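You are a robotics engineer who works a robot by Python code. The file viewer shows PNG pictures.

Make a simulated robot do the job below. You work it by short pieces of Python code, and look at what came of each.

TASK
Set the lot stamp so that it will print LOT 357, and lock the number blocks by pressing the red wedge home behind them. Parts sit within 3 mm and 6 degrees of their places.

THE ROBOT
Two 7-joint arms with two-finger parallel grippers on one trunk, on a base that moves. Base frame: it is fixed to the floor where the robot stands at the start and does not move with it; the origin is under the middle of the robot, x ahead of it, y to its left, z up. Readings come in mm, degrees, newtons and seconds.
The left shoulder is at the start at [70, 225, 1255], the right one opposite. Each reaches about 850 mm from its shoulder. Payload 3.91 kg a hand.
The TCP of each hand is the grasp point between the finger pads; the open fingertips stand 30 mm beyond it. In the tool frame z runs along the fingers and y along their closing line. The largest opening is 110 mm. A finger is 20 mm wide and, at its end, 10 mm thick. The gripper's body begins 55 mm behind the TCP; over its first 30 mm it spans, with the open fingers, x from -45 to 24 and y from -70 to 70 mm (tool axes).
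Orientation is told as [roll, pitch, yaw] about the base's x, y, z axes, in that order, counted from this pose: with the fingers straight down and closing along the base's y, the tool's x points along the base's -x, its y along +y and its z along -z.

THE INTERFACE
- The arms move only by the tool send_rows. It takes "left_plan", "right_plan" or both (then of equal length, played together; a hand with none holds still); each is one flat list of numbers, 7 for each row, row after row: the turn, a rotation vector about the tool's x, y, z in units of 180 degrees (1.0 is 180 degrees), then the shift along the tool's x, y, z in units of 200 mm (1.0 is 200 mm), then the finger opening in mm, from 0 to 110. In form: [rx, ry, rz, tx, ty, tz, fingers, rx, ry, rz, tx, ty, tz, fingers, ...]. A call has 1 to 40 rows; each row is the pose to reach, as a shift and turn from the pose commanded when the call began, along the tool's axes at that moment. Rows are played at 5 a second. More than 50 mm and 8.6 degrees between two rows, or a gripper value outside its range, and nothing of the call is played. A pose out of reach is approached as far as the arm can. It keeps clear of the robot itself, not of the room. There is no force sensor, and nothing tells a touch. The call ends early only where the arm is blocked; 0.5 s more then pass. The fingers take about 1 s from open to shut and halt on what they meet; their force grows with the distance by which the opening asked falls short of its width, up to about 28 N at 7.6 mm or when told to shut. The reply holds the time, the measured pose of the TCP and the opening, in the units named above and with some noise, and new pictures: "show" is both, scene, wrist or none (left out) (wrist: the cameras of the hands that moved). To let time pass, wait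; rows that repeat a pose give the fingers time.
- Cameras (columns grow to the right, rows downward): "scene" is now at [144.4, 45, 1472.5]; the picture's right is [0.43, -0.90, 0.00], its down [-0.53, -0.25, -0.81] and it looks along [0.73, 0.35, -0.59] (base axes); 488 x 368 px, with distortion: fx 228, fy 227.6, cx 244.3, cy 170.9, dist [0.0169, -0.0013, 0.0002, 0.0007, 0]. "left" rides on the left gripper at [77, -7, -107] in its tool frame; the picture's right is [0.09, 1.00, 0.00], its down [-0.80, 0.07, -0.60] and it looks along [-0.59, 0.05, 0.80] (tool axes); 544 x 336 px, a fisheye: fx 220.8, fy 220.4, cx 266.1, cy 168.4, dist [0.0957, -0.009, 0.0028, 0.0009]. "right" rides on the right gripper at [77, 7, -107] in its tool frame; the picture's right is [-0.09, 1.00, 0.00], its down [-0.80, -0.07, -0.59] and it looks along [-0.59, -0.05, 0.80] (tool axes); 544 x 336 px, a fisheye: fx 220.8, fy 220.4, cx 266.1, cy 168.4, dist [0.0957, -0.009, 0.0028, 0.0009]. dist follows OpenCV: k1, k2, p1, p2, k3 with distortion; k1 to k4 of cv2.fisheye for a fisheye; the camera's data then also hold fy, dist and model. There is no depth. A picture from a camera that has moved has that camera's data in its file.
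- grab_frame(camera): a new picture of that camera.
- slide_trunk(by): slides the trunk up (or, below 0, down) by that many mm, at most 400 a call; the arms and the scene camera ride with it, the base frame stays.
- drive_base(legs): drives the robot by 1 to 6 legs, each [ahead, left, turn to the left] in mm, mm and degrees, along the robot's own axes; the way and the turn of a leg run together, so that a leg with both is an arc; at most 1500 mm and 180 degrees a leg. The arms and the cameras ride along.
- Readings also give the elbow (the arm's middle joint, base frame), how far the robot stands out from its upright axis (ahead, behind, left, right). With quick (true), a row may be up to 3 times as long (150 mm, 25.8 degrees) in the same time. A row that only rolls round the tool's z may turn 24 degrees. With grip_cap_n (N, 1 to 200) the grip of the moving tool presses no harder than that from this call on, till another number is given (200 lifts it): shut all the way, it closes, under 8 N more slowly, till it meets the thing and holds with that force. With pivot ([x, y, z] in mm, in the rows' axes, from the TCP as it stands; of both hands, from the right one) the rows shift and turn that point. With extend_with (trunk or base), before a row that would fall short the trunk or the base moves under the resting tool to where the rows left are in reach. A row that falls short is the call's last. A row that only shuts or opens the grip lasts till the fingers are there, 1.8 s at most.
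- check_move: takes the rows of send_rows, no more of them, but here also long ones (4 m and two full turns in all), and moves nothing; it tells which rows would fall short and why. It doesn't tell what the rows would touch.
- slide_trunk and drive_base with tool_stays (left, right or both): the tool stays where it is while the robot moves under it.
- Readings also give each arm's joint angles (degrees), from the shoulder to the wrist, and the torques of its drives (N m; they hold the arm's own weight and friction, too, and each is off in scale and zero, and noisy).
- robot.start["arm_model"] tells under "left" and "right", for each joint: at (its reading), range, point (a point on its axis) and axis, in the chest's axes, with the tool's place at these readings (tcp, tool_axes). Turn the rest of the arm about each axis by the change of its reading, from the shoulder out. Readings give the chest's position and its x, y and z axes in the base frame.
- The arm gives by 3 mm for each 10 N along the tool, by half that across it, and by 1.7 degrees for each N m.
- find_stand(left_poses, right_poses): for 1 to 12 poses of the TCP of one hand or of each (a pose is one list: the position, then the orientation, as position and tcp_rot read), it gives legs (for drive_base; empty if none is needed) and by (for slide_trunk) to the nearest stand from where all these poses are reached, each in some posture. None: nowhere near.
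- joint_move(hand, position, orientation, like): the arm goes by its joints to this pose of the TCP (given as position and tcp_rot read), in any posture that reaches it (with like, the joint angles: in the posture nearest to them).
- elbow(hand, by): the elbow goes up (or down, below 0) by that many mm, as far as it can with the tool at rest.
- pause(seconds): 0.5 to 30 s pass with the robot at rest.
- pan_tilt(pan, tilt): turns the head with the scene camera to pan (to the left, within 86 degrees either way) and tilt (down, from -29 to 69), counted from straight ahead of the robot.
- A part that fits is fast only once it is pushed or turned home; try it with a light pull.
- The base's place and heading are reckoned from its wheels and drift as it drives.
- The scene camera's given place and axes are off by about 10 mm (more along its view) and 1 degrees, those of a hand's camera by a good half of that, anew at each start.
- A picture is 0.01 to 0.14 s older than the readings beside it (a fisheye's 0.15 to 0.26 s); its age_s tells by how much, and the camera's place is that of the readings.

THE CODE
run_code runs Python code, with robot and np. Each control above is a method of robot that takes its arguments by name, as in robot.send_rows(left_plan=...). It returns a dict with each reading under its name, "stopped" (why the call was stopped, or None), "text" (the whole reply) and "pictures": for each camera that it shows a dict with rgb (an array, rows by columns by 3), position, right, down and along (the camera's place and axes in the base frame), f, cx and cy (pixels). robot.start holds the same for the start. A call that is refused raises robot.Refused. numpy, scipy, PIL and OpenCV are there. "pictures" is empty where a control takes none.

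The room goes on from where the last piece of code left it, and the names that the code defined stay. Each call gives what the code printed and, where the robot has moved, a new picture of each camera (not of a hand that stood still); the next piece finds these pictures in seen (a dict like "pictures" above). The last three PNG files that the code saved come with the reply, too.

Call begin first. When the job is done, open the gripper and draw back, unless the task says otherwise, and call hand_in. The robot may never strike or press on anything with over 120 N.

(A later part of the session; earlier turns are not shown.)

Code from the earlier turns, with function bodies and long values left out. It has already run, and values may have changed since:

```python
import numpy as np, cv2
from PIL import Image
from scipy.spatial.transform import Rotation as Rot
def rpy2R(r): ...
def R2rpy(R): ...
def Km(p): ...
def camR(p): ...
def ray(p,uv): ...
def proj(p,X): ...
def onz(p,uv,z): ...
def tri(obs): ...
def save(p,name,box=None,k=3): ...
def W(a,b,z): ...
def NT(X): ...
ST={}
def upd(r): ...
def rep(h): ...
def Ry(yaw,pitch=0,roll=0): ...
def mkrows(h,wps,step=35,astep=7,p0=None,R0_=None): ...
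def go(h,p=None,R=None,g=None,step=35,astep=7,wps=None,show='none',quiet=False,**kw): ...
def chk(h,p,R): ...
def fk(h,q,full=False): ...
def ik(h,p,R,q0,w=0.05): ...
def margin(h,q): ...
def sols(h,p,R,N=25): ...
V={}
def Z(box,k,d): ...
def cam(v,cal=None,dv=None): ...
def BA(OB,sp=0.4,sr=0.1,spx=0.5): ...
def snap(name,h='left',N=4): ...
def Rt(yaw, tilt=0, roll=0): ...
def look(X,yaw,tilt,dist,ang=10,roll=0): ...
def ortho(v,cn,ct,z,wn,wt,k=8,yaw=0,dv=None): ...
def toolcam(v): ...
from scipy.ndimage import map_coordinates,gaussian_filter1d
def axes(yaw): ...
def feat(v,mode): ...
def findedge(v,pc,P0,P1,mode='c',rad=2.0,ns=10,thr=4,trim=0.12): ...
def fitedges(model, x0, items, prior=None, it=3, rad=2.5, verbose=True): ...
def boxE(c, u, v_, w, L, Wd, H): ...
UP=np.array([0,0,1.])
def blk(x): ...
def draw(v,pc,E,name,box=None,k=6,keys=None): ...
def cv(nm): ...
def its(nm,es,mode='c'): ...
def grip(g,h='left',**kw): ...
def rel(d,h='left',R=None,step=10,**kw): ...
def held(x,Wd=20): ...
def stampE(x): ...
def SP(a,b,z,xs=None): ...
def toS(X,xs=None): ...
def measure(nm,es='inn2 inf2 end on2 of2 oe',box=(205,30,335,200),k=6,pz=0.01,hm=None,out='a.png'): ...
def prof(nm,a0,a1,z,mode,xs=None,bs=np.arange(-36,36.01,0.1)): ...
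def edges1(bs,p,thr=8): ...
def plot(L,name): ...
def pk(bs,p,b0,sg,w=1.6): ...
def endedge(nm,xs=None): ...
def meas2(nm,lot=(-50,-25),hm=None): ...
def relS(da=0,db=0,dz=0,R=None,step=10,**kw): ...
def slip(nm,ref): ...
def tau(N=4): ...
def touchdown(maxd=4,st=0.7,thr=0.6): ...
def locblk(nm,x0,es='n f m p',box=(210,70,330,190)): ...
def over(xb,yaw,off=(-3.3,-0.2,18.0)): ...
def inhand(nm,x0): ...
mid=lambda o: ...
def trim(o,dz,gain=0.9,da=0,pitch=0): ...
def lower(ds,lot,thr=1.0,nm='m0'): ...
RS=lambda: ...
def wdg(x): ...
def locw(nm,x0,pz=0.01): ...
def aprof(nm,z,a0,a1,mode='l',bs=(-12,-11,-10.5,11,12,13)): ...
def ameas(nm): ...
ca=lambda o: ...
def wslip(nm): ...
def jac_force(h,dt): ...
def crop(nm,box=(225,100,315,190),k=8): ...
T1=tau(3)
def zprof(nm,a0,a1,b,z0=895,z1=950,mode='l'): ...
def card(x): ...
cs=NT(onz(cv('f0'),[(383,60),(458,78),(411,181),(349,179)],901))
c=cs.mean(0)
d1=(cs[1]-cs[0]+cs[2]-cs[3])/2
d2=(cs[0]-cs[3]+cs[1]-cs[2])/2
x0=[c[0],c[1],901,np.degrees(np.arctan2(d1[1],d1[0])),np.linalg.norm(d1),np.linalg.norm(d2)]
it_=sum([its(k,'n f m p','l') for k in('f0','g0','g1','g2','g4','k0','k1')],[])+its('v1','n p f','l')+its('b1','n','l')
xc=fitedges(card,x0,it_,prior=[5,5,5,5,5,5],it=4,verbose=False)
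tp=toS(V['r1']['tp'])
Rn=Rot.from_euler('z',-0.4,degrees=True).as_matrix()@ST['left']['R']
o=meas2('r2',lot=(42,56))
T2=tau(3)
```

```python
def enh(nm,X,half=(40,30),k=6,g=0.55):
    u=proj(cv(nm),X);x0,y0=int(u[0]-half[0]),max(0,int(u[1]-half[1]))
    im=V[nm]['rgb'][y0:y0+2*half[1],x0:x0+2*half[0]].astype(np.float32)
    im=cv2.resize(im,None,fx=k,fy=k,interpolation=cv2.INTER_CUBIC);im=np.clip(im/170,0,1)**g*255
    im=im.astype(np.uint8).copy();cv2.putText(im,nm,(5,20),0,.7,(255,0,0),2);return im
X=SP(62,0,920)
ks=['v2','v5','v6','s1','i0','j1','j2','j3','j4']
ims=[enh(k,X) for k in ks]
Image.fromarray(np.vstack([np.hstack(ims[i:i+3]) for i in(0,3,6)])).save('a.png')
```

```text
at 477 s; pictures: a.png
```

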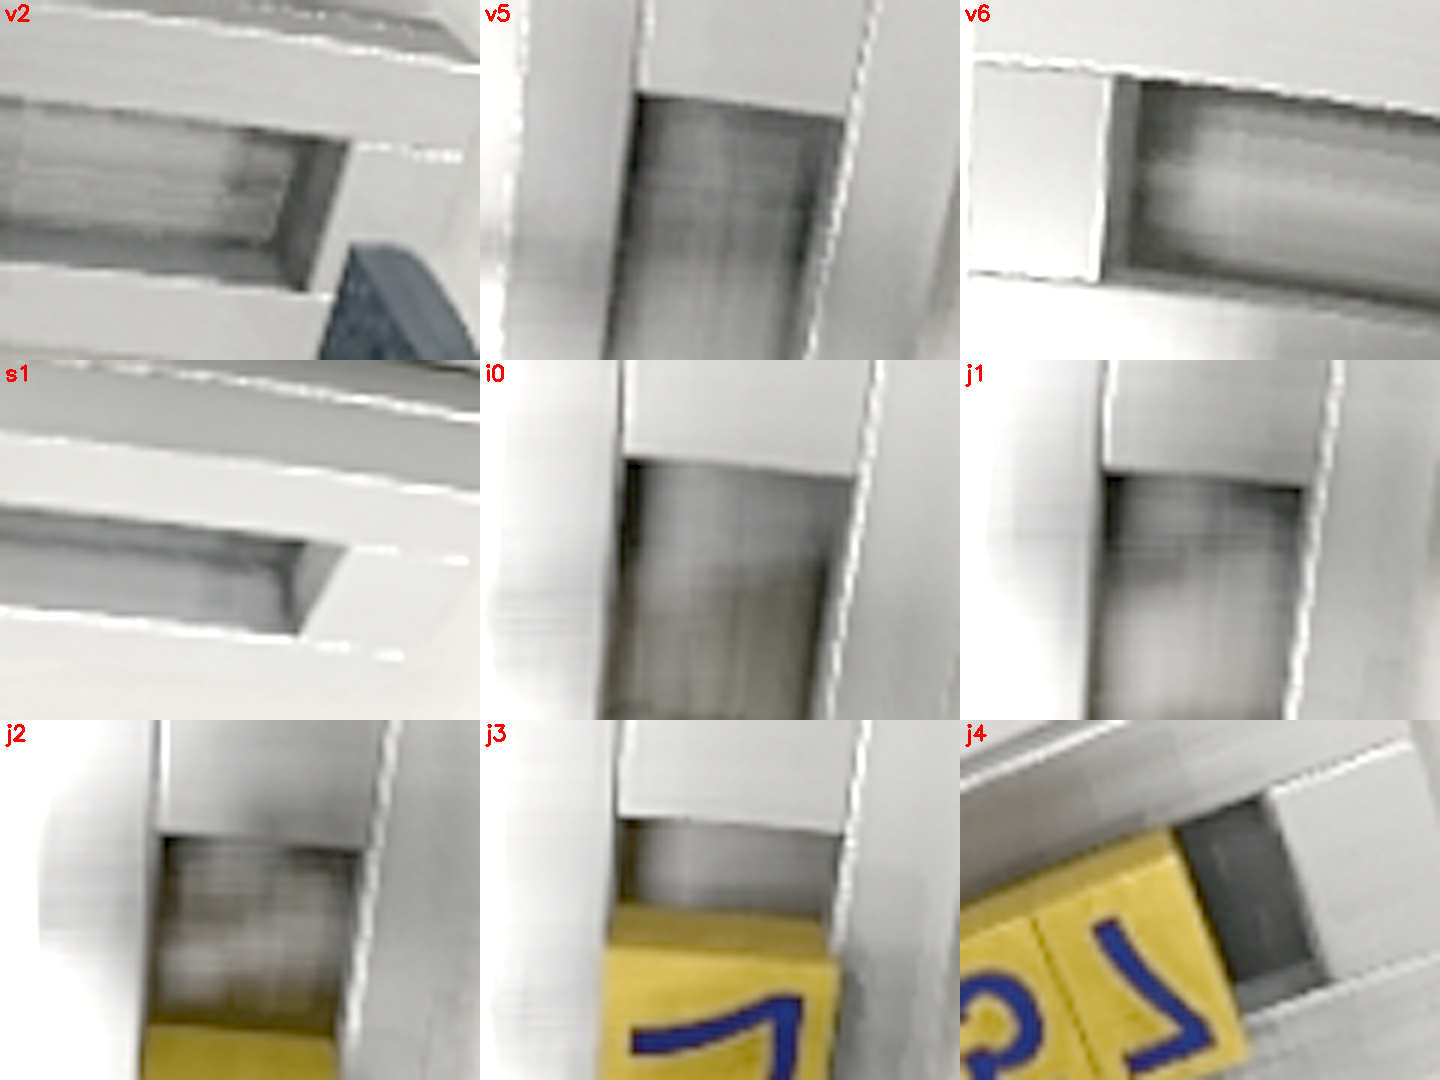

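```python
def zprof2(nm,a,b0,b1,z0=900,z1=935,mode='l'):
    v=V[nm];pc=cv(nm);F=feat(v,mode)[...,0];zs=np.arange(z0,z1,0.1);out=0;Bs=np.linspace(b0,b1,25)
    for b in Bs:
        u=proj(pc,np.array([SP(a,b,z) for z in zs]));out=out+map_coordinates(F,[u[:,1],u[:,0]],order=3)/len(Bs)
    return zs,out
L=[]
for nm,b0,b1 in(('v2',-5,10),('v6',-8,8),('s1',8,13)):
    zs,p=zprof2(nm,75.2,b0,b1);print(nm,edges1(zs,p,1.5));L.append((zs-920,p))
plot(L,'a.png')
# LOT end face and block faces down to the floor
for nm,a in(('v5',0),('v3',0),('j1',20),('j2',40.3),('p0',60.5),('p1',60.5),('j3',60.5)):
    zs,p=zprof2(nm,a,-9,9,900,950,'y');print(nm,'y',edges1(zs,p,1.5));zs,p=zprof2(nm,a,-9,9,900,950,'l');print(nm,'l',edges1(zs,p,1.5))
for nm in('s1',):
    pc=cv(nm);
    u=proj(pc,SP(62,0,920));uv=(int(u[0]-40)+290/6-.5,int(u[1]-30)+207/6-.5);d=ray(pc,uv)
    for s_ in np.arange(200,240,4):print(toS(pc['position']+d*s_))
```

```text
v2 [(905.0, -4), (915.5, 1), (930.0, 16)]
v6 [(901.1, -1), (913.5, 4), (922.6, -1), (927.4, 30), (932.3, -7)]
s1 [(905.5, 2), (909.3, -36), (913.0, 10), (917.2, 4), (923.8, -4), (929.1, 33), (932.2, -6)]
v5 y [(912.1, 4), (943.1, 8)]
v5 l [(901.4, -4), (906.8, -3), (912.4, 4), (940.2, -3), (943.4, 26), (947.9, -2)]
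v3 y [(914.0, 1), (943.5, 2)]
v3 l [(943.7, 3)]
j1 y [(915.5, 5), (944.3, 6)]
j1 l [(904.2, -3), (915.7, 7), (945.1, 23), (947.5, -3), (948.8, 2)]
j2 y [(916.4, 6), (945.9, 5)]
j2 l [(906.4, -1), (916.5, 7), (946.2, 16), (949.2, -2)]
p0 y [(915.6, 4), (939.4, 1)]
p0 l [(916.5, 6), (920.2, -1), (932.8, 1), (935.8, 3), (938.6, -6)]
p1 y [(917.5, 5)]
p1 l [(917.5, 8)]
j3 y [(918.4, 2), (946.4, 3)]
j3 l [(911.0, -1), (946.3, 5)]
[ 61.72 -25.57 941.59]
[ 62.72 -22.4  939.35]
[ 63.71 -19.24 937.12]
[ 64.71 -16.07 934.89]
[ 65.7  -12.9  932.65]
[ 66.7   -9.74 930.42]
[ 67.69  -6.57 928.19]
[ 68.68  -3.41 925.96]
[ 69.68  -0.24 923.72]
[ 70.67   2.93 921.49]
at 477 s; pictures: a.png
```

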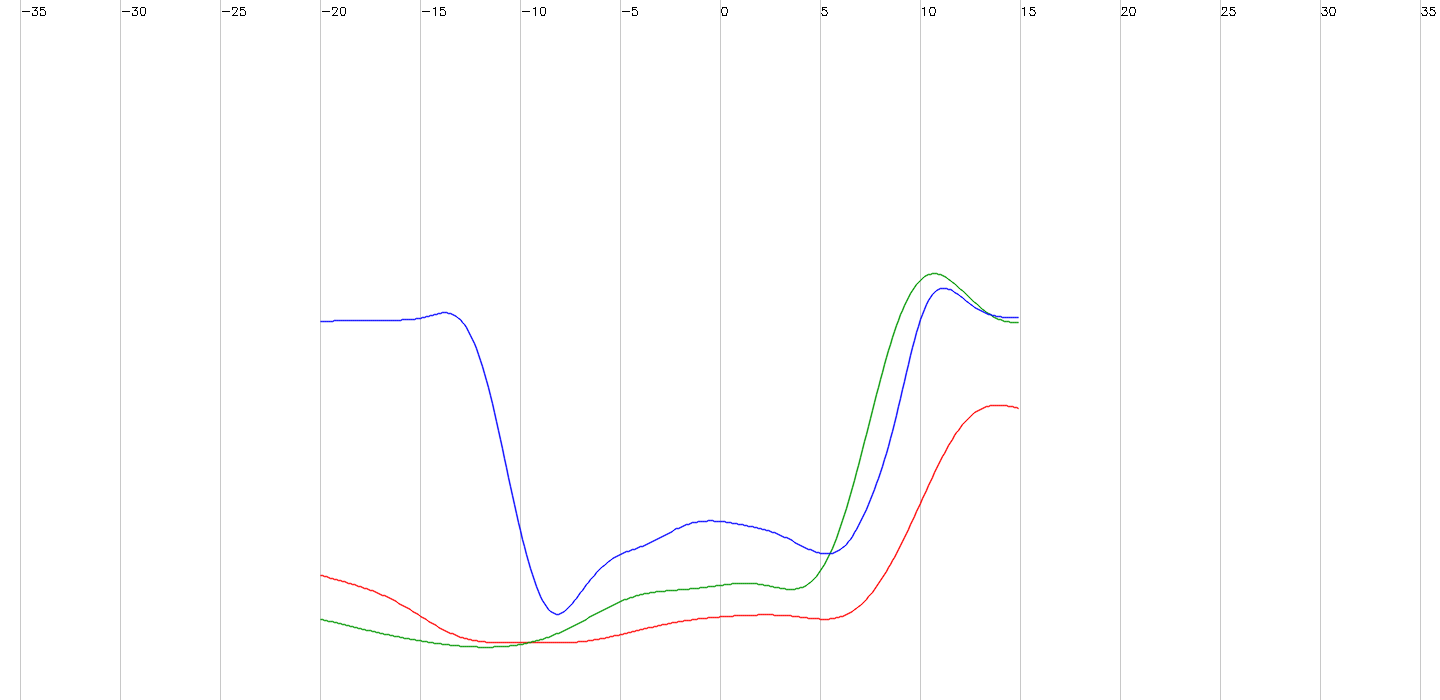

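```python
def feel(maxd,T=None,st=1.0,thr=2.0,N=5):
    T=tau(2) if T is None else T;d=0
    while d<maxd:
        relS(0,0,-st);d+=st;F=jac_force('left',tau(2)-T)
        if F[2]>thr:break
    else:
        print('no contact');return None
    zs=[]
    for i in range(N):
        relS(0,0,-0.8 if i%2==0 else 0.6);snap('t',N=1);zs+=list(V['t']['ps'][:,2])
    F=jac_force('left',tau(2)-T);print('touch z %.2f +- %.2f'%(np.mean(zs),np.std(zs)),'F',F,toS(ST['left']['p']))
    return np.mean(zs)
grip(0,grip_cap_n=22)
z_stop=feel(8,T2);V['t_stop']=V['t']
relS(0,0,26,step=3);snap('t0',N=2);print(toS(V['t0']['tp']))
relS(17,0,-4,step=5);snap('t0',N=2);print(toS(V['t0']['tp']))
z_wall=feel(12);V['t_wall']=V['t']
Image.fromarray(np.hstack([crop('t_stop'),crop('t_wall')])).save('a.png')
```

```text
gap 28.9 None
touch z 961.66 +- 0.14 F [ 0.16 -0.69  4.79] [ 73.16   1.07 961.63]
[ 72.18   0.09 984.9 ]
[ 88.64   0.84 981.29]
touch z 978.07 +- 0.49 F [-0.38 -0.66  6.18] [ 90.32   1.61 977.99]
at 508 s; pictures: scene, left, a.png
```

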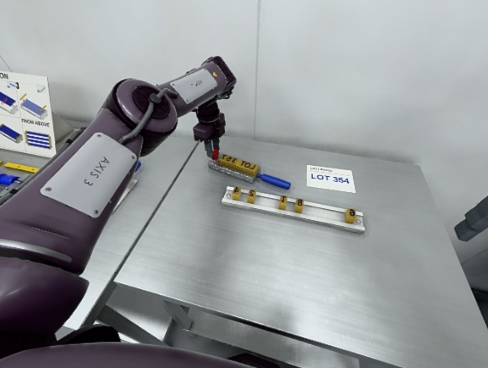

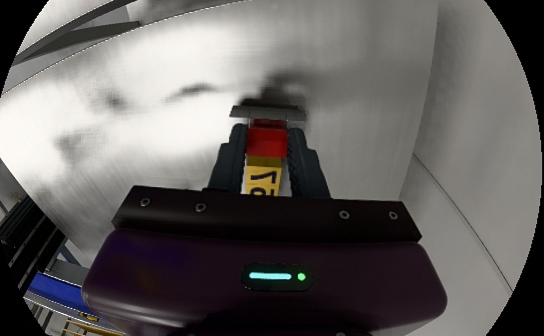

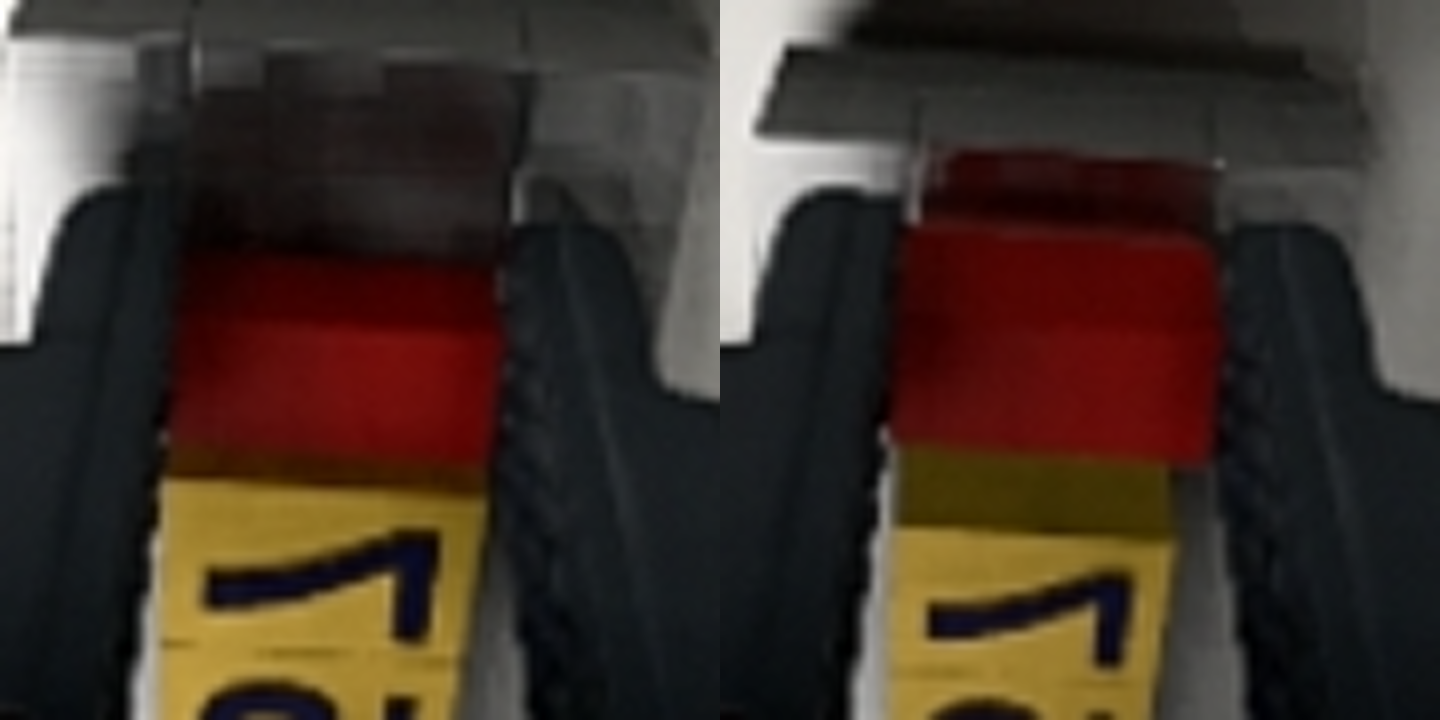

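```python
relS(0,0,8,step=3);snap('t0',N=2);tp=toS(V['t0']['tp']);print(tp)
relS(72.3-tp[0],0.9-tp[1],0,step=4);snap('t0',N=3);print(toS(V['t0']['tp']));o=meas2('t0',lot=(10,35));ameas('t0')
T3=tau(3)
for d in(5,5,4,4,3):
    relS(0,0,-d,step=1.5);snap('t1',N=2);F=jac_force('left',tau(2)-T3);print(toS(V['t1']['tp']),F)
    if np.abs(F).max()>3:break
save(V['t1'],'a.png',(215,70,325,200),7)
```

```text
[ 90.03   0.86 982.17]
[ 71.51   1.86 983.01]
seams [-13.55  65.52  17.15  61.22] lot [-13.8   38.66  16.35  33.61] centres 1.80 1.28 dyaw -0.47 end 73.50
{'bp': [76.33, 0.08, 946.4], 'bm': [62.03, 0.05, 946.43], 'p': [76.36, 0.04, 963.4], 'm': [62.06, 0.01, 963.43]} tcp [ 71.51   1.86 983.01] rpy [ 0.14 -0.12 -0.62]
outer end [(90.8, 7), (94.8, -15), (100.1, -6)]
seams [(1.1, -21.1), (18.0, -6.3), (38.0, -9.8)]
[ 71.14   1.22 977.31] [ 0.29 -0.06 -0.01]
[ 71.75   0.62 972.66] [ 0.02 -0.16  0.06]
[ 72.52  -0.35 968.61] [-0.19  0.22  0.04]
[ 71.79   0.9  963.48] [0.03 0.11 0.13]
[ 72.1    1.09 961.66] [0.69 1.81 1.93]
at 529 s; pictures: scene, left, a.png
```

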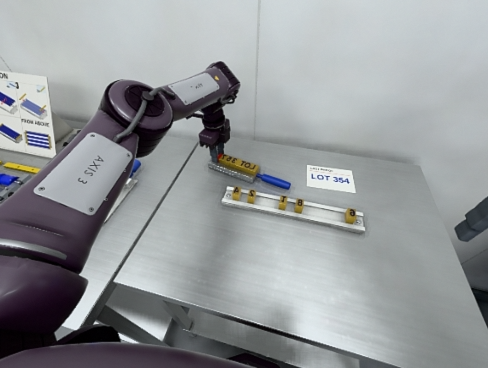

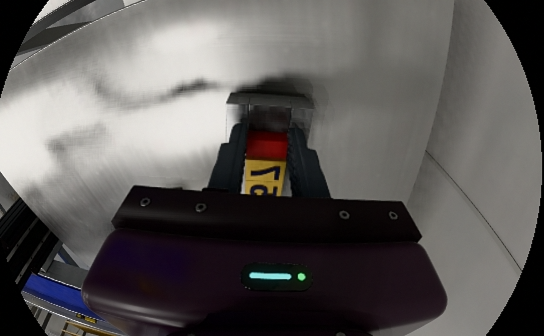

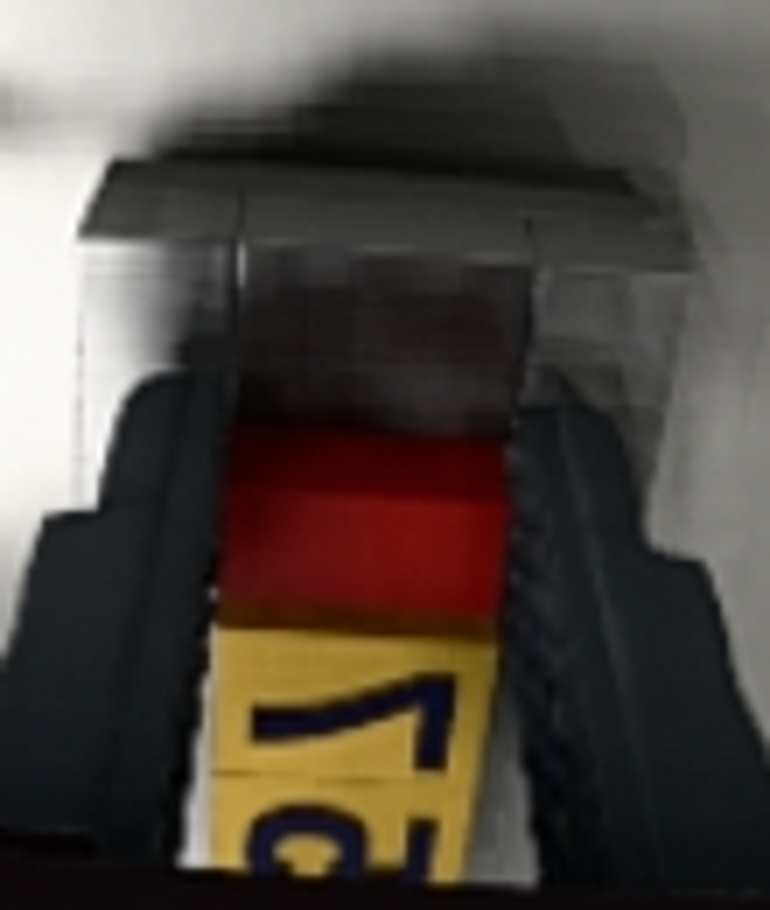

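```python
grip(0,grip_cap_n=200)
zc=0
def stepz(d,nm='t2',db=0):
    global zc
    r=relS(0,db,d,step=1.5);zc+=d;snap(nm,N=1);F=jac_force('left',tau(2)-T3);print(round(zc,1),toS(V[nm]['tp']),F,ST['left']['gap'],r['stopped']);return F
for i in range(6):
    F=stepz(-3,db=0.1)
    if F[2]>24:break
V['t2p']=V['t2']
while F[2]>5: F=stepz(min(4,F[2]/1.55-2),db=-0.1)
for i in range(7):
    F=stepz(0.8)
    if F[2]<-3 or V['t2']['tp'][2]>963.5:break
Image.fromarray(np.hstack([crop('t2p'),crop('t2')])).save('a.png')
```

```text
gap 29.0 None
-3 [ 72.31   1.5  961.95] [ 0.66 -0.77  6.95] 29.0 None
-6 [ 72.28   1.44 961.95] [ 0.56 -0.77 11.32] 29.0 None
-9 [ 72.53   1.06 962.46] [ 0.21 -1.27 17.05] 29.0 None
-12 [ 72.26   1.08 961.49] [-0.03 -2.63 20.16] 29.0 None
-15 [ 72.42   1.45 962.54] [-0.32 -3.69 24.98] 29.0 None
-11 [ 71.94   0.84 962.43] [ 1.23 -4.33 18.98] 29.0 None
-7 [ 72.     0.95 962.43] [ 1.11 -3.89 14.68] 29.0 None
-3 [ 72.27   1.64 962.42] [ 0.61 -3.02  8.56] 29.0 None
0.5 [ 72.26   1.73 962.44] [ 0.34 -2.63  2.32] 29.0 None
1.3 [ 72.25   1.73 962.44] [ 0.45 -2.79  2.36] 29.0 None
2.1 [ 72.28   1.75 962.44] [ 0.31 -2.86  0.6 ] 29.0 None
2.9 [ 72.24   1.47 962.27] [ 1.62 -3.97 -0.71] 29.0 None
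3.7 [ 72.06   0.73 962.46] [ 2.77 -2.31 -3.84] 29.0 None
at 558 s; pictures: scene, a.png
```

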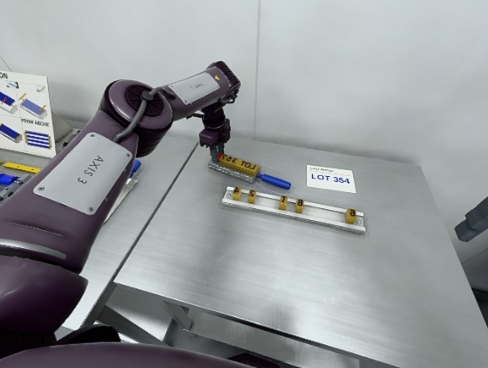

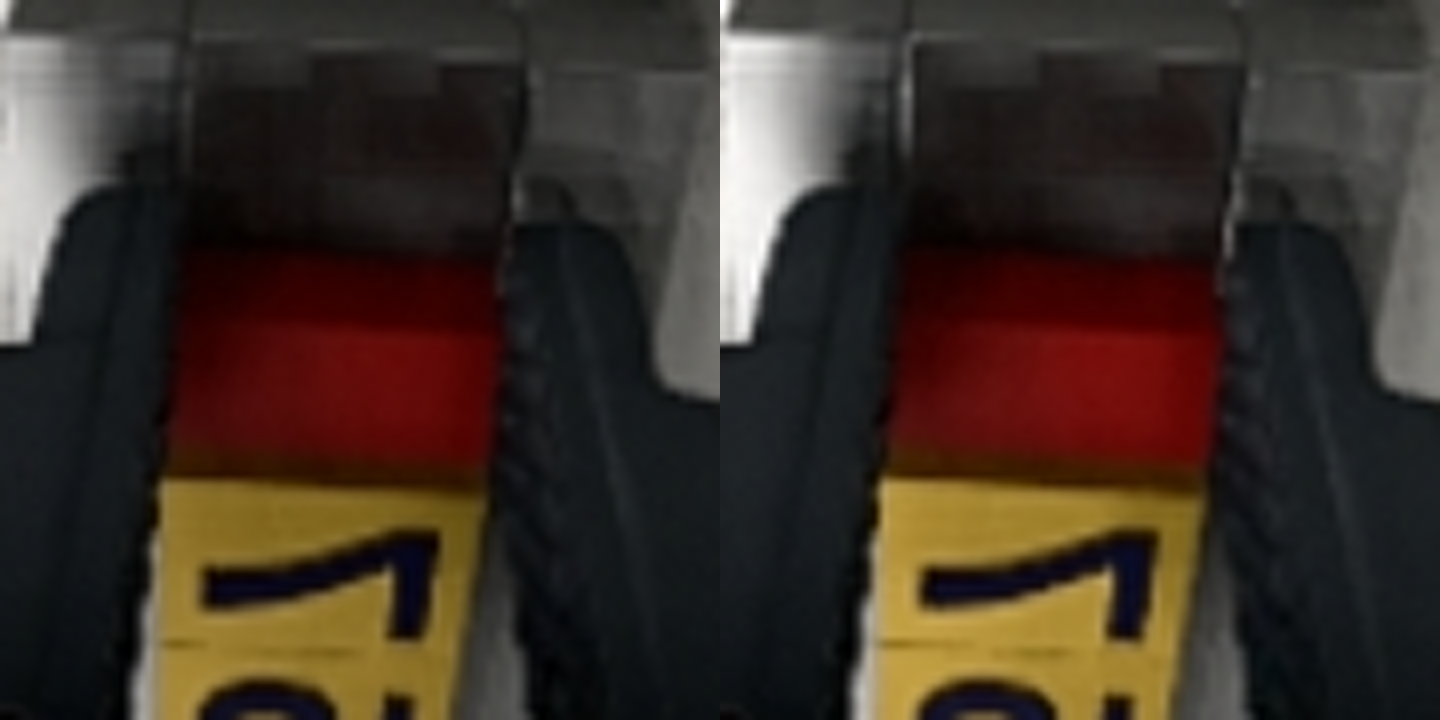

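```python
def force(N=3): return jac_force('left',tau(N)-T3)
def null(Fz=0,it=6):
    global zc
    for i in range(it):
        F=force(2);print('  F',F)
        e=F-[0,0,Fz]
        if np.abs(e).max()<0.8:break
        d=np.clip(e*np.array([0.18,0.14,0.4]),-1.2,1.2);relS(*d);zc+=d[2]
    snap('t3',N=2);print(toS(V['t3']['tp']),force())
null(0)
null(-3.5)
Image.fromarray(np.hstack([crop('t2p'),crop('t3')])).save('a.png')
```

```text
F [ 2.93 -2.45 -3.87]
  F [-0.48  0.86 -0.61]
  F [ 0.14  0.37 -0.11]
[ 72.12   0.42 962.92] [-0.09  0.42 -0.03]
  F [-0.13  0.27  0.11]
  F [0.11 0.74 0.25]
  F [-0.23  0.03  0.21]
  F [0.59 0.05 0.42]
  F [ 0.23  0.12 -0.01]
  F [-0.42  0.33 -0.11]
[ 72.5    1.01 971.32] [-0.16  0.11 -0.11]
at 577 s; pictures: scene, left, a.png
```

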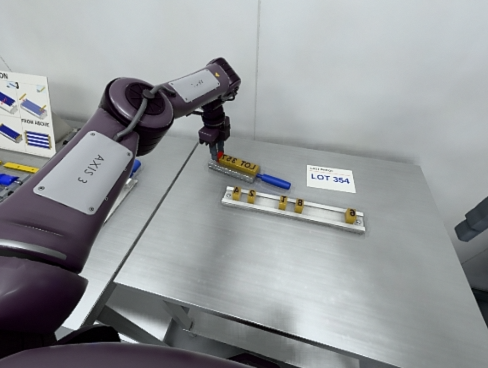

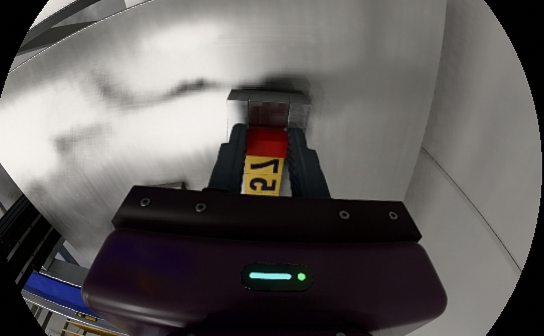

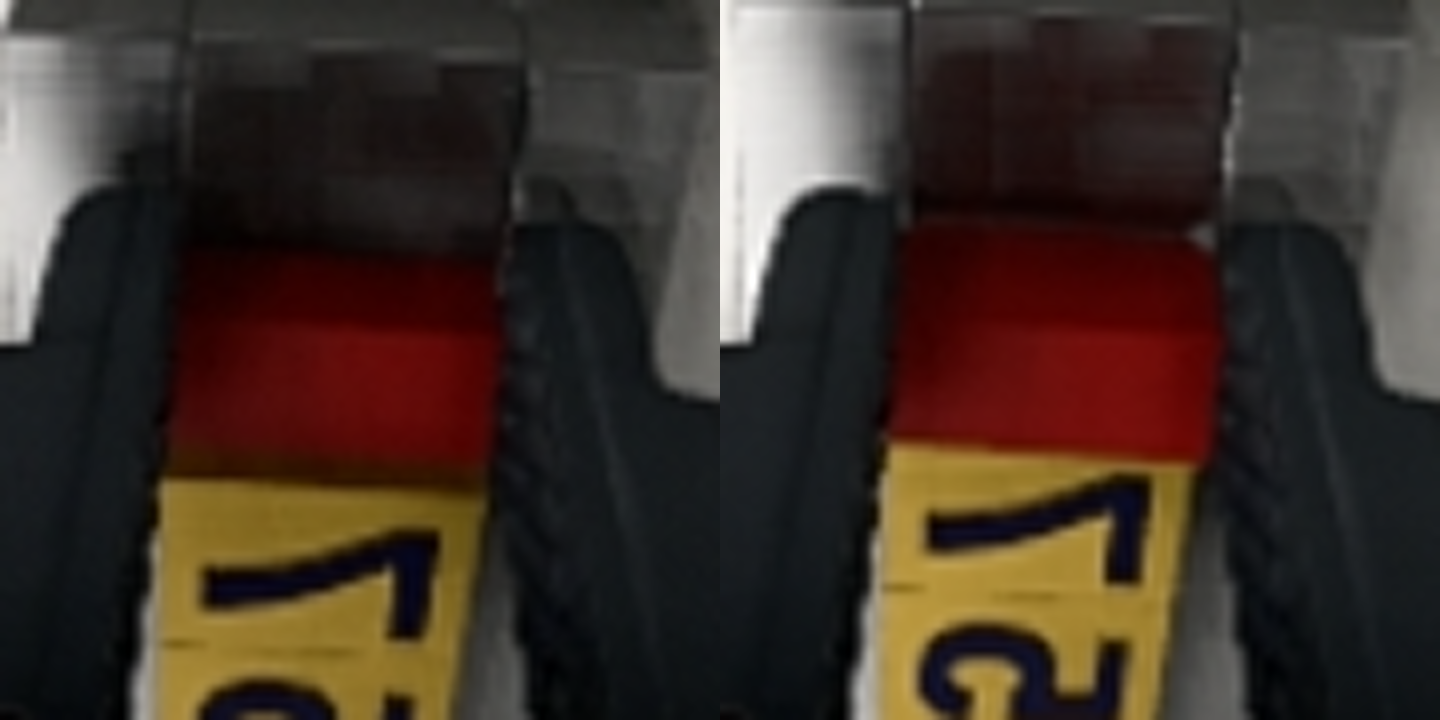

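```python
for d in(3,3,2,1,1,1):
    relS(0,0,-d,step=1.5);snap('t1',N=1);F=force(2);print(toS(V['t1']['tp']),F)
    if F[2]>1.5:break
q=np.array(ST['left']['q'],float);p0=fk('left',q)[0];J=[]
for i in range(7):
    qq=q.copy();qq[i]+=0.1;J.append((fk('left',qq)[0]-p0)/np.radians(0.1)/1000)
J=np.array(J);dt=np.array([-3.97,-0.22,-0.44,3.24,0.28,-0.16,-0.03])-T1
F=np.linalg.lstsq(J,-dt,rcond=None)[0];print('F',F,'pred',-J@F,'meas',dt,'levers z',J[:,2])
```

```text
[ 71.25   0.23 967.03] [ 0.19 -0.14 -0.14]
[ 71.89   0.18 964.43] [-0.21  0.12  0.1 ]
[ 71.23   0.31 962.63] [ 0.47  0.52 -0.13]
[ 71.66   0.42 962.51] [-0.47  0.87 -0.04]
[ 71.57   0.29 962.42] [1.1  2.1  1.42]
[ 71.91   0.54 962.24] [-0.29  1.8   3.59]
F [-2.04 -2.01 39.37] pred [-22.56   0.6   -3.01   6.71   0.39  -0.36   0.  ] meas [-22.6    0.    -3.79   6.31   0.24  -0.14   0.01] levers z [ 0.59 -0.    0.07 -0.19  0.   -0.    0.  ]
at 589 s; pictures: scene, left
```

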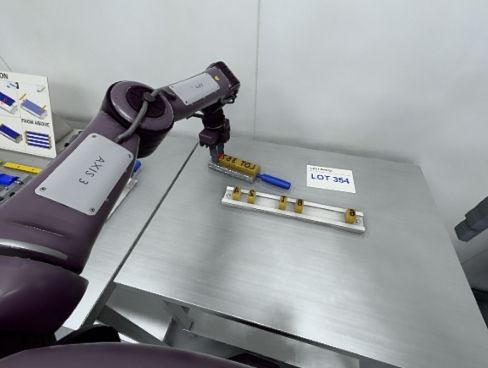

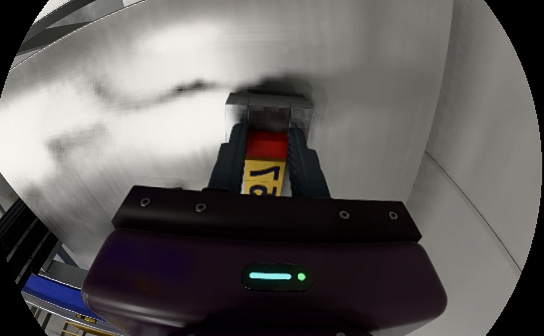

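```python
relS(0,0.2,1.6);grip(42);relS(0,0,22,step=5);snap('u0',N=2);grip(0,grip_cap_n=30)
tp=toS(V['u0']['tp']);print(tp)
relS(72.2-tp[0],0.5-tp[1],974-tp[2],R=RS(),step=3);snap('u1',N=2);T3=tau(3);print(toS(V['u1']['tp']));ameas('u1')
zc=0
for d in(3,3,5,5,5,5,4,4,3,3,3):
    F=stepz(-d,'u2',db=0.04*d)
    if F[2]>53:break
V['u2p']=V['u2']
Image.fromarray(np.hstack([crop('u1',(215,70,325,200),6),crop('u2',(215,70,325,200),6)])).save('a.png')
relS(0,0.03*zc,-zc-4,step=3);relS(0,0,14,step=4);snap('u3',N=2);print(toS(V['u3']['tp']),force());grip(43);snap('u4',N=3)
save(V['u4'],'b.png',(215,70,325,200),7)
```

```text
gap 41.8 None
gap 0.4 None
[ 71.43   1.82 983.36]
[ 72.92  -0.22 973.23]
outer end [(95.4, -27), (101.0, -6)]
seams [(-0.8, -0.3), (17.1, -1.3), (37.1, -0.4)]
-3 [ 72.66   0.71 969.95] [-0.16  0.15 -0.07] 0.4 None
-6 [ 73.51  -0.43 970.79] [ 1.78 -1.72  4.88] 0.4 None
-11 [ 73.75  -0.66 970.82] [ 0.4  -1.96 12.65] 0.4 None
-16 [ 73.73  -0.07 970.36] [ 0.02 -2.59 20.64] 0.4 None
-21 [ 73.54  -0.67 970.21] [ 0.95 -4.76 28.31] 0.4 None
-26 [ 73.19  -0.25 970.49] [ 0.18 -5.02 34.04] 0.4 None
-30 [ 73.23  -0.14 970.51] [-0.38 -7.12 39.55] 0.4 None
-34 [ 73.7   -0.12 970.47] [ 0.02 -5.77 45.18] 0.4 None
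-37 [ 74.07  -0.03 969.83] [-0.64 -6.54 50.37] 0.4 None
left ntz [936.27 174.41 970.6 ] rpy [  0.7  -0.4 -77.5] gap 12.0 q [94.4, 9.6, -135.5, 23.8, -71.9, 42.6, 9.6] stop stopped in row 3 (left hand): the arm was blocked; the commanded pose is now the measured one
-40 [ 76.3    3.72 971.41] [-1.21 -4.96  7.98] 0.8 stopped in row 3 (left hand): the arm was blocked; the commanded pose is now the measured one
-43 [ 76.04   4.58 971.08] [-2.16 -4.66 14.15] 0.4 None
[  76.03    5.33 1016.58] [-0.43 -0.75  0.22]
gap 43.0 None
at 633 s; pictures: scene, left, a.png, b.png
```

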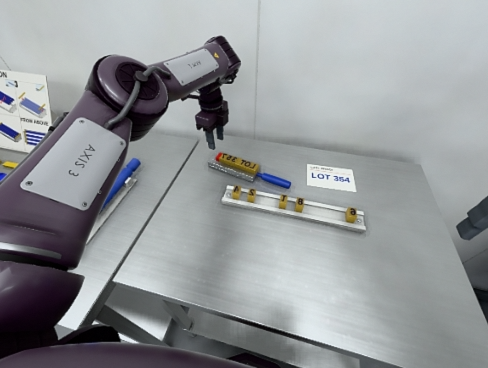

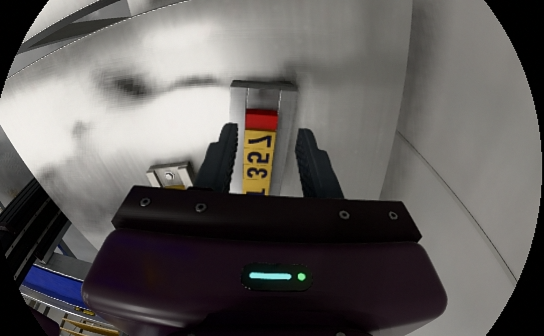

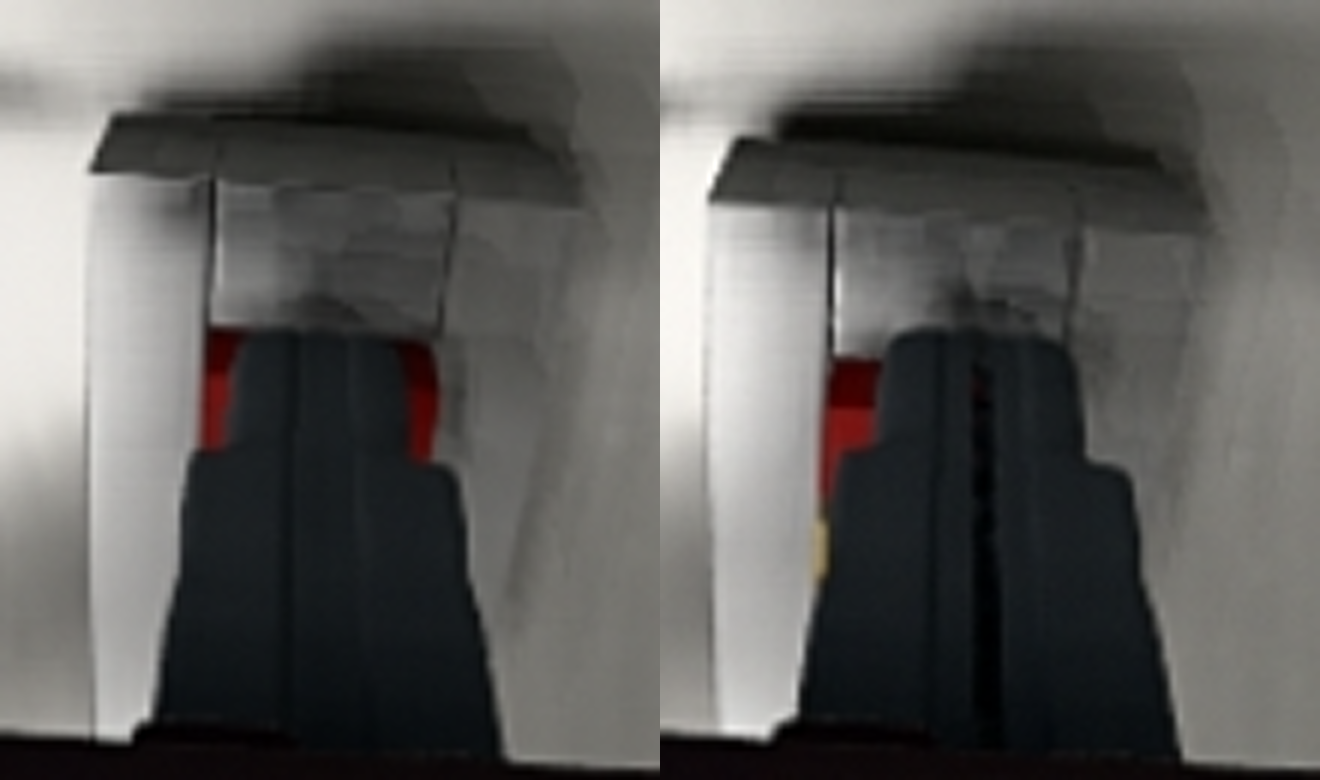

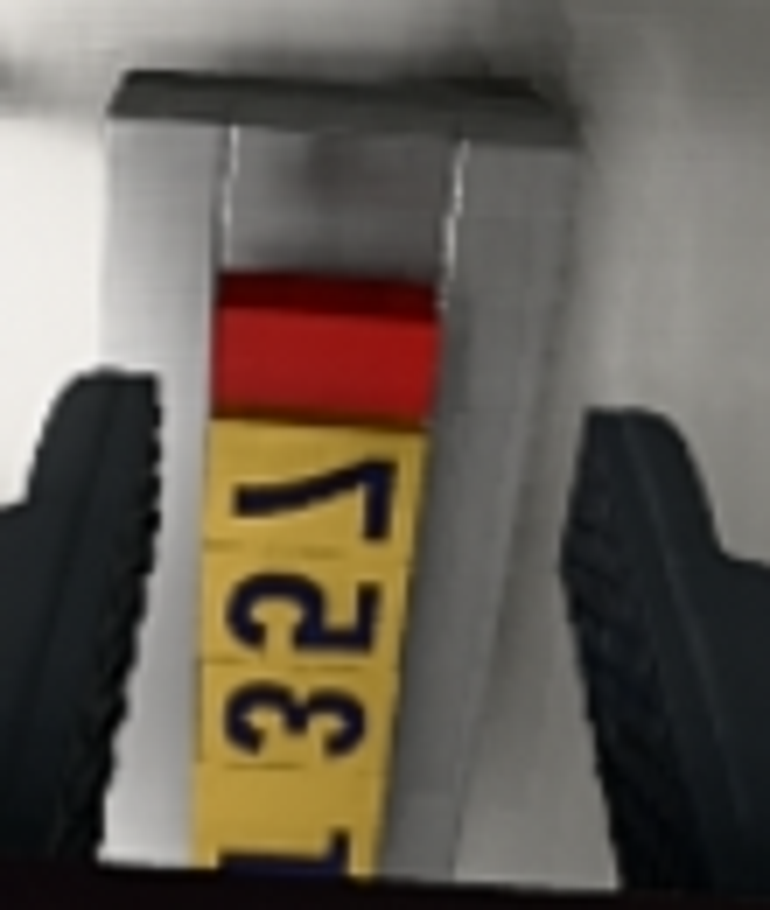

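```python
go('left',SP(60,0,995),RS(),step=8);snap('x0',N=3);o=meas2('x0',lot=(-10,15));ameas('x0')
go('left',SP(30,0.6,980),RS(),step=8);snap('x1',N=3);o=meas2('x1',lot=(-25,-4))
relS(0,-mid(o)*0.7,964-V['x1']['tp'][2],step=4);snap('x2',N=3);o=meas2('x2',lot=(-12,8));T3=tau(3)
save(V['x2'],'a.png',(215,40,325,200),6)
```

```text
left ntz [924.23 159.68 993.7 ] rpy [  0.2  -0.2 -78. ] gap 43.0 q [100.9, 14.1, -131.0, 36.5, -73.8, 36.8, 13.5] stop None
seams [-14.25  43.65  16.6   62.24] lot [-14.7   33.7   15.75  33.01] centres 1.18 0.53 dyaw -0.44 end 76.20
{'bp': [61.04, -1.9, 957.73], 'bm': [46.75, -1.88, 957.78], 'p': [61.11, -1.98, 974.73], 'm': [46.81, -1.96, 974.78]} tcp [ 59.    -0.9  994.34] rpy [ 0.25 -0.23 -0.36]
outer end [(90.5, 6), (94.6, -10), (98.7, -11), (100.7, 34)]
seams [(-2.6, -12.8), (17.4, -7.4), (37.9, -14.7)]
left ntz [921.57 131.63 980.9 ] rpy [ -0.1   0.3 -78. ] gap 43.0 q [99.7, 12.3, -128.8, 37.9, -73.5, 34.2, 16.8] stop None
seams [-14.15 153.46  16.4   59.19] lot [-14.7   41.51  15.95  36.31] centres 1.13 0.63 dyaw -0.28 end 75.00
{'bp': [35.3, 0.79, 944.57], 'bm': [21.0, 0.79, 944.51], 'p': [35.22, 0.82, 961.57], 'm': [20.92, 0.82, 961.51]} tcp [ 31.74   1.91 981.16] rpy [-0.1   0.26 -0.29]
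seams [-14.4  133.49  16.25 123.19] lot [-14.85  42.63  15.5   37.11] centres 0.93 0.33 dyaw -0.39 end 75.20
{'bp': [35.63, -0.09, 926.71], 'bm': [21.33, -0.08, 926.64], 'p': [35.54, -0.08, 943.71], 'm': [21.24, -0.07, 943.64]} tcp [ 32.25   0.69 963.29] rpy [-0.03  0.28 -0.33]
at 644 s; pictures: scene, left, a.png
```

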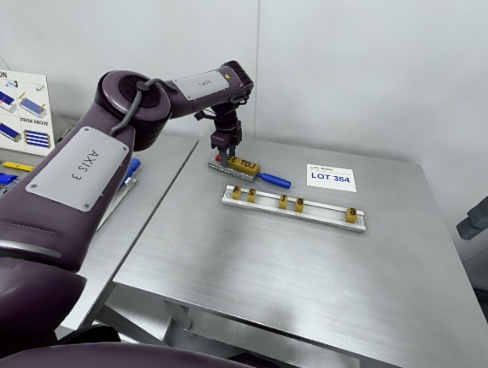

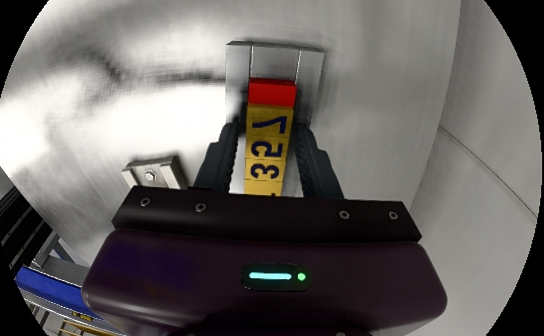

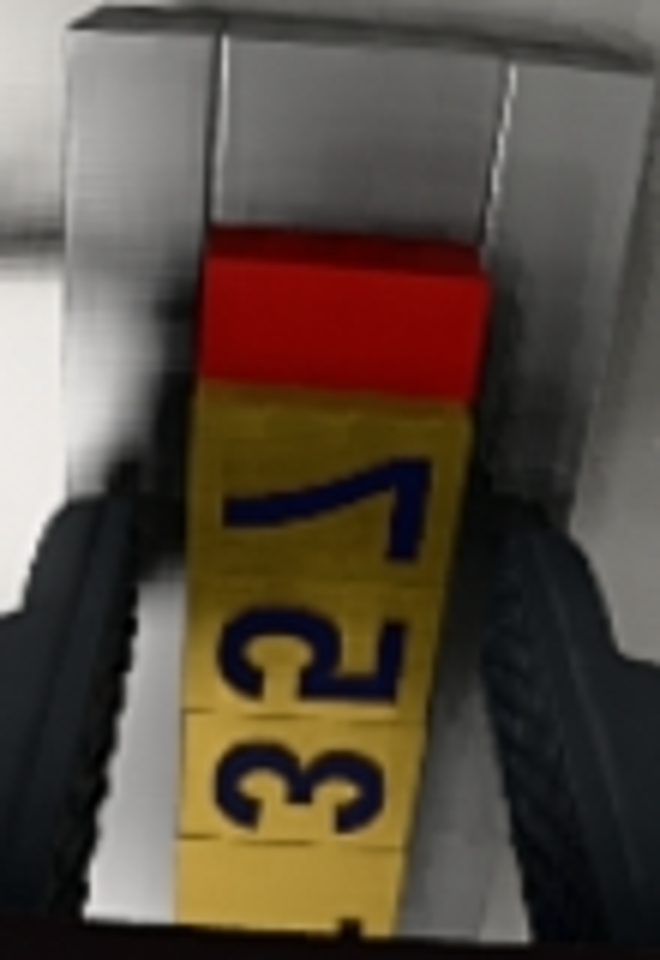

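```python
relS(-1.5,0,0);T3=tau(3)
grip(0,grip_cap_n=8);robot.pause(seconds=1);snap('x3',N=2);print(toS(V['x3']['tp']),force(),ST['left']['gap'])
zc=0
for i in range(4):
    F=stepz(0.7,'x4')
    if F[2]<-3 or V['x4']['tp'][2]-V['x3']['tp'][2]>1.6:break
Image.fromarray(np.hstack([crop('x3',(225,70,315,190)),crop('x4',(225,70,315,190))])).save('a.png')
```

```text
gap 29.8 None
[ 30.62   1.87 963.62] [ 0.56 -2.42  2.03] 29.8
0.7 [ 30.63   1.89 963.63] [ 0.54 -2.92 -0.36] 29.8 None
1.4 [ 30.5    1.55 963.63] [ 1.89 -0.53 -2.69] 29.8 None
2.1 [ 30.45   1.54 963.73] [ 1.43 -0.2  -2.78] 29.8 None
2.8 [ 31.04   1.03 964.03] [ 3.93 -0.75 -3.27] 29.8 None
at 659 s; pictures: scene, left, a.png
```

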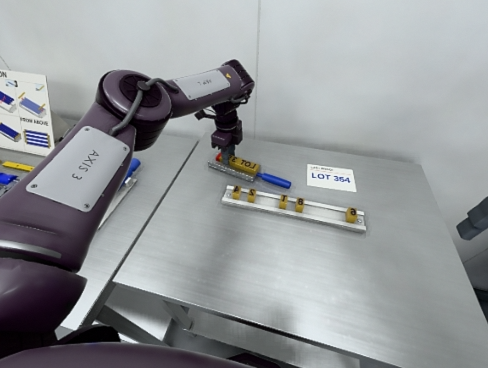

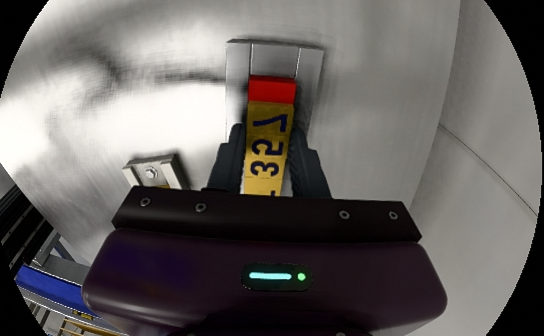

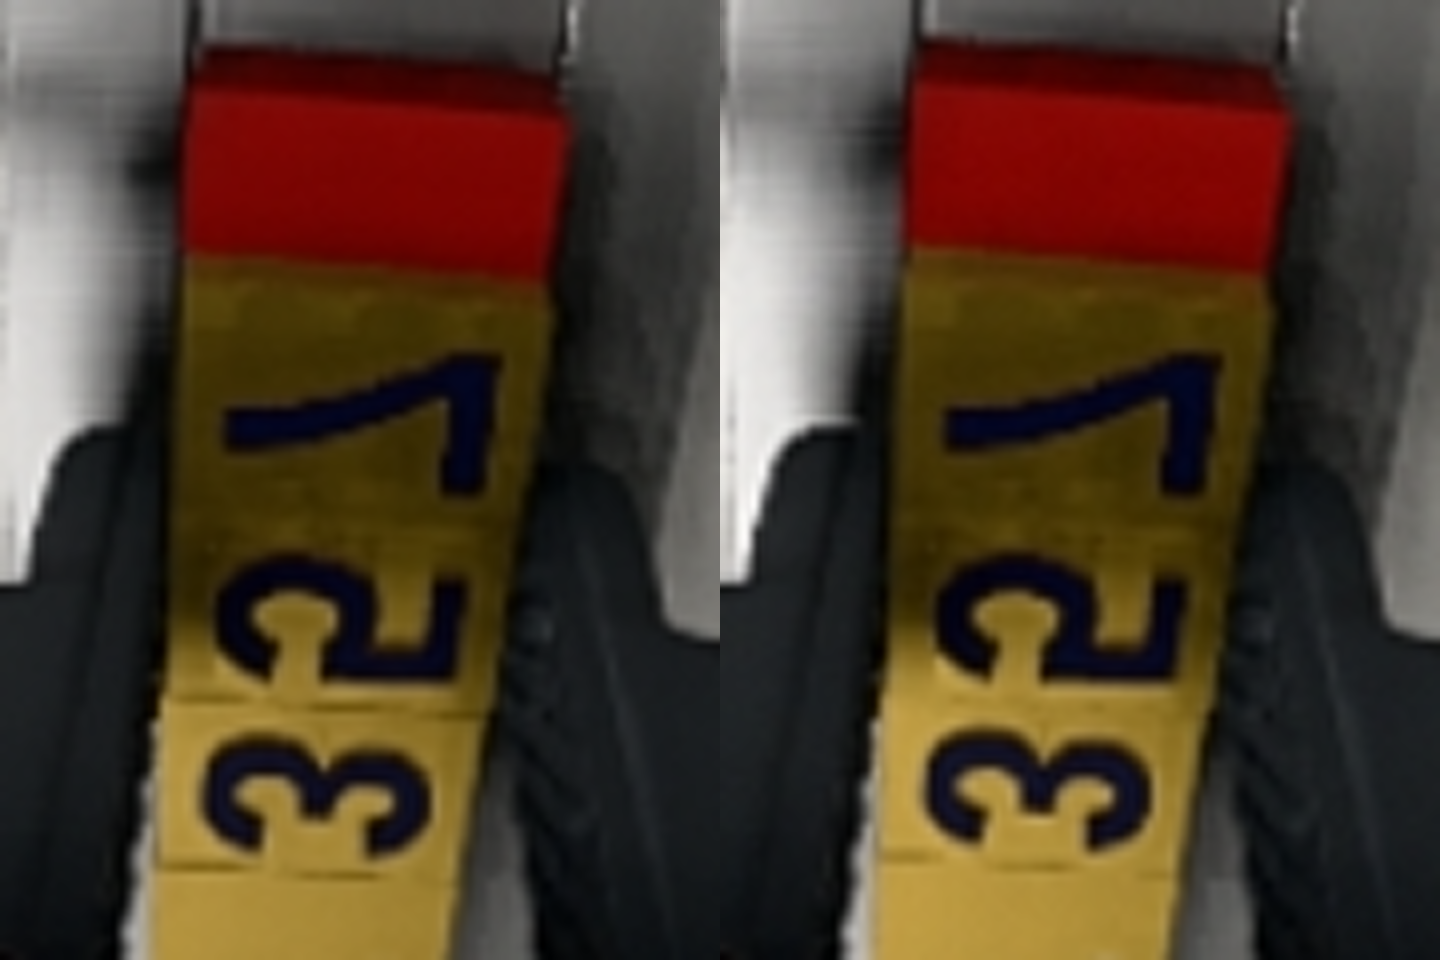

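```python
relS(0.4,-0.2,-3.2,step=1);print(force())
grip(43);relS(0,0,16,step=5);snap('x5',N=2);tp=toS(V['x5']['tp'])
relS(72-tp[0],0,0,step=8);snap('x6',N=3);o=meas2('x6',lot=(22,40));tp=toS(V['x6']['tp'])
relS((72-tp[0])*0.7,-mid(o)*0.7,962-tp[2],step=4);snap('x7',N=3)
def wedgeoff(nm):
    v=V[nm];tc=toolcam(v);z=v['tp'][2]-940.4
    x=fitedges(lambda x:held([x[0],x[1],z,0,0,x[2],29.8,17],Wd=14.3),[-4.5,0,0],[(v,tc,e,'r') for e in('n','f','m')],prior=[3,3,2],rad=3);print('wedge in tool',x,z);return x
x=wedgeoff('x7')
for i in range(4):
    if abs(x[1]+0.2)<0.3:break
    relS(0,(x[1]+0.2)*0.55,0);snap('x7',N=2);x=wedgeoff('x7')
save(V['x7'],'a.png',(215,70,325,200),7)
```

```text
[1.66 1.22 1.37]
gap 42.7 None
seams [-13.75  33.19  17.    92.43] lot [-13.8   37.43  16.35  35.36] centres 1.63 1.28 dyaw -0.36 end 75.60
{'bp': [75.45, 0.55, 942.02], 'bm': [61.15, 0.53, 942.0], 'p': [75.43, 0.6, 959.02], 'm': [61.13, 0.59, 959.0]} tcp [ 72.61   2.4  978.61] rpy [-0.19  0.07 -0.4 ]
 n n10 0.18±0.03; f n10 -0.20±0.05; m n10 -0.00±0.10;
wedge in tool [-4.54  1.03  0.63] 21.313086252343624
 n n10 0.20±0.00; f n10 -0.21±0.05; m n10 -0.00±0.08;
wedge in tool [-4.55  1.03  0.6 ] 21.31478296253829
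 n n10 0.27±0.03; f n10 -0.30±0.08; m n10 -0.00±0.09;
wedge in tool [-5.55 -0.05  0.41] 22.58836075122565
at 675 s; pictures: scene, left, a.png
```

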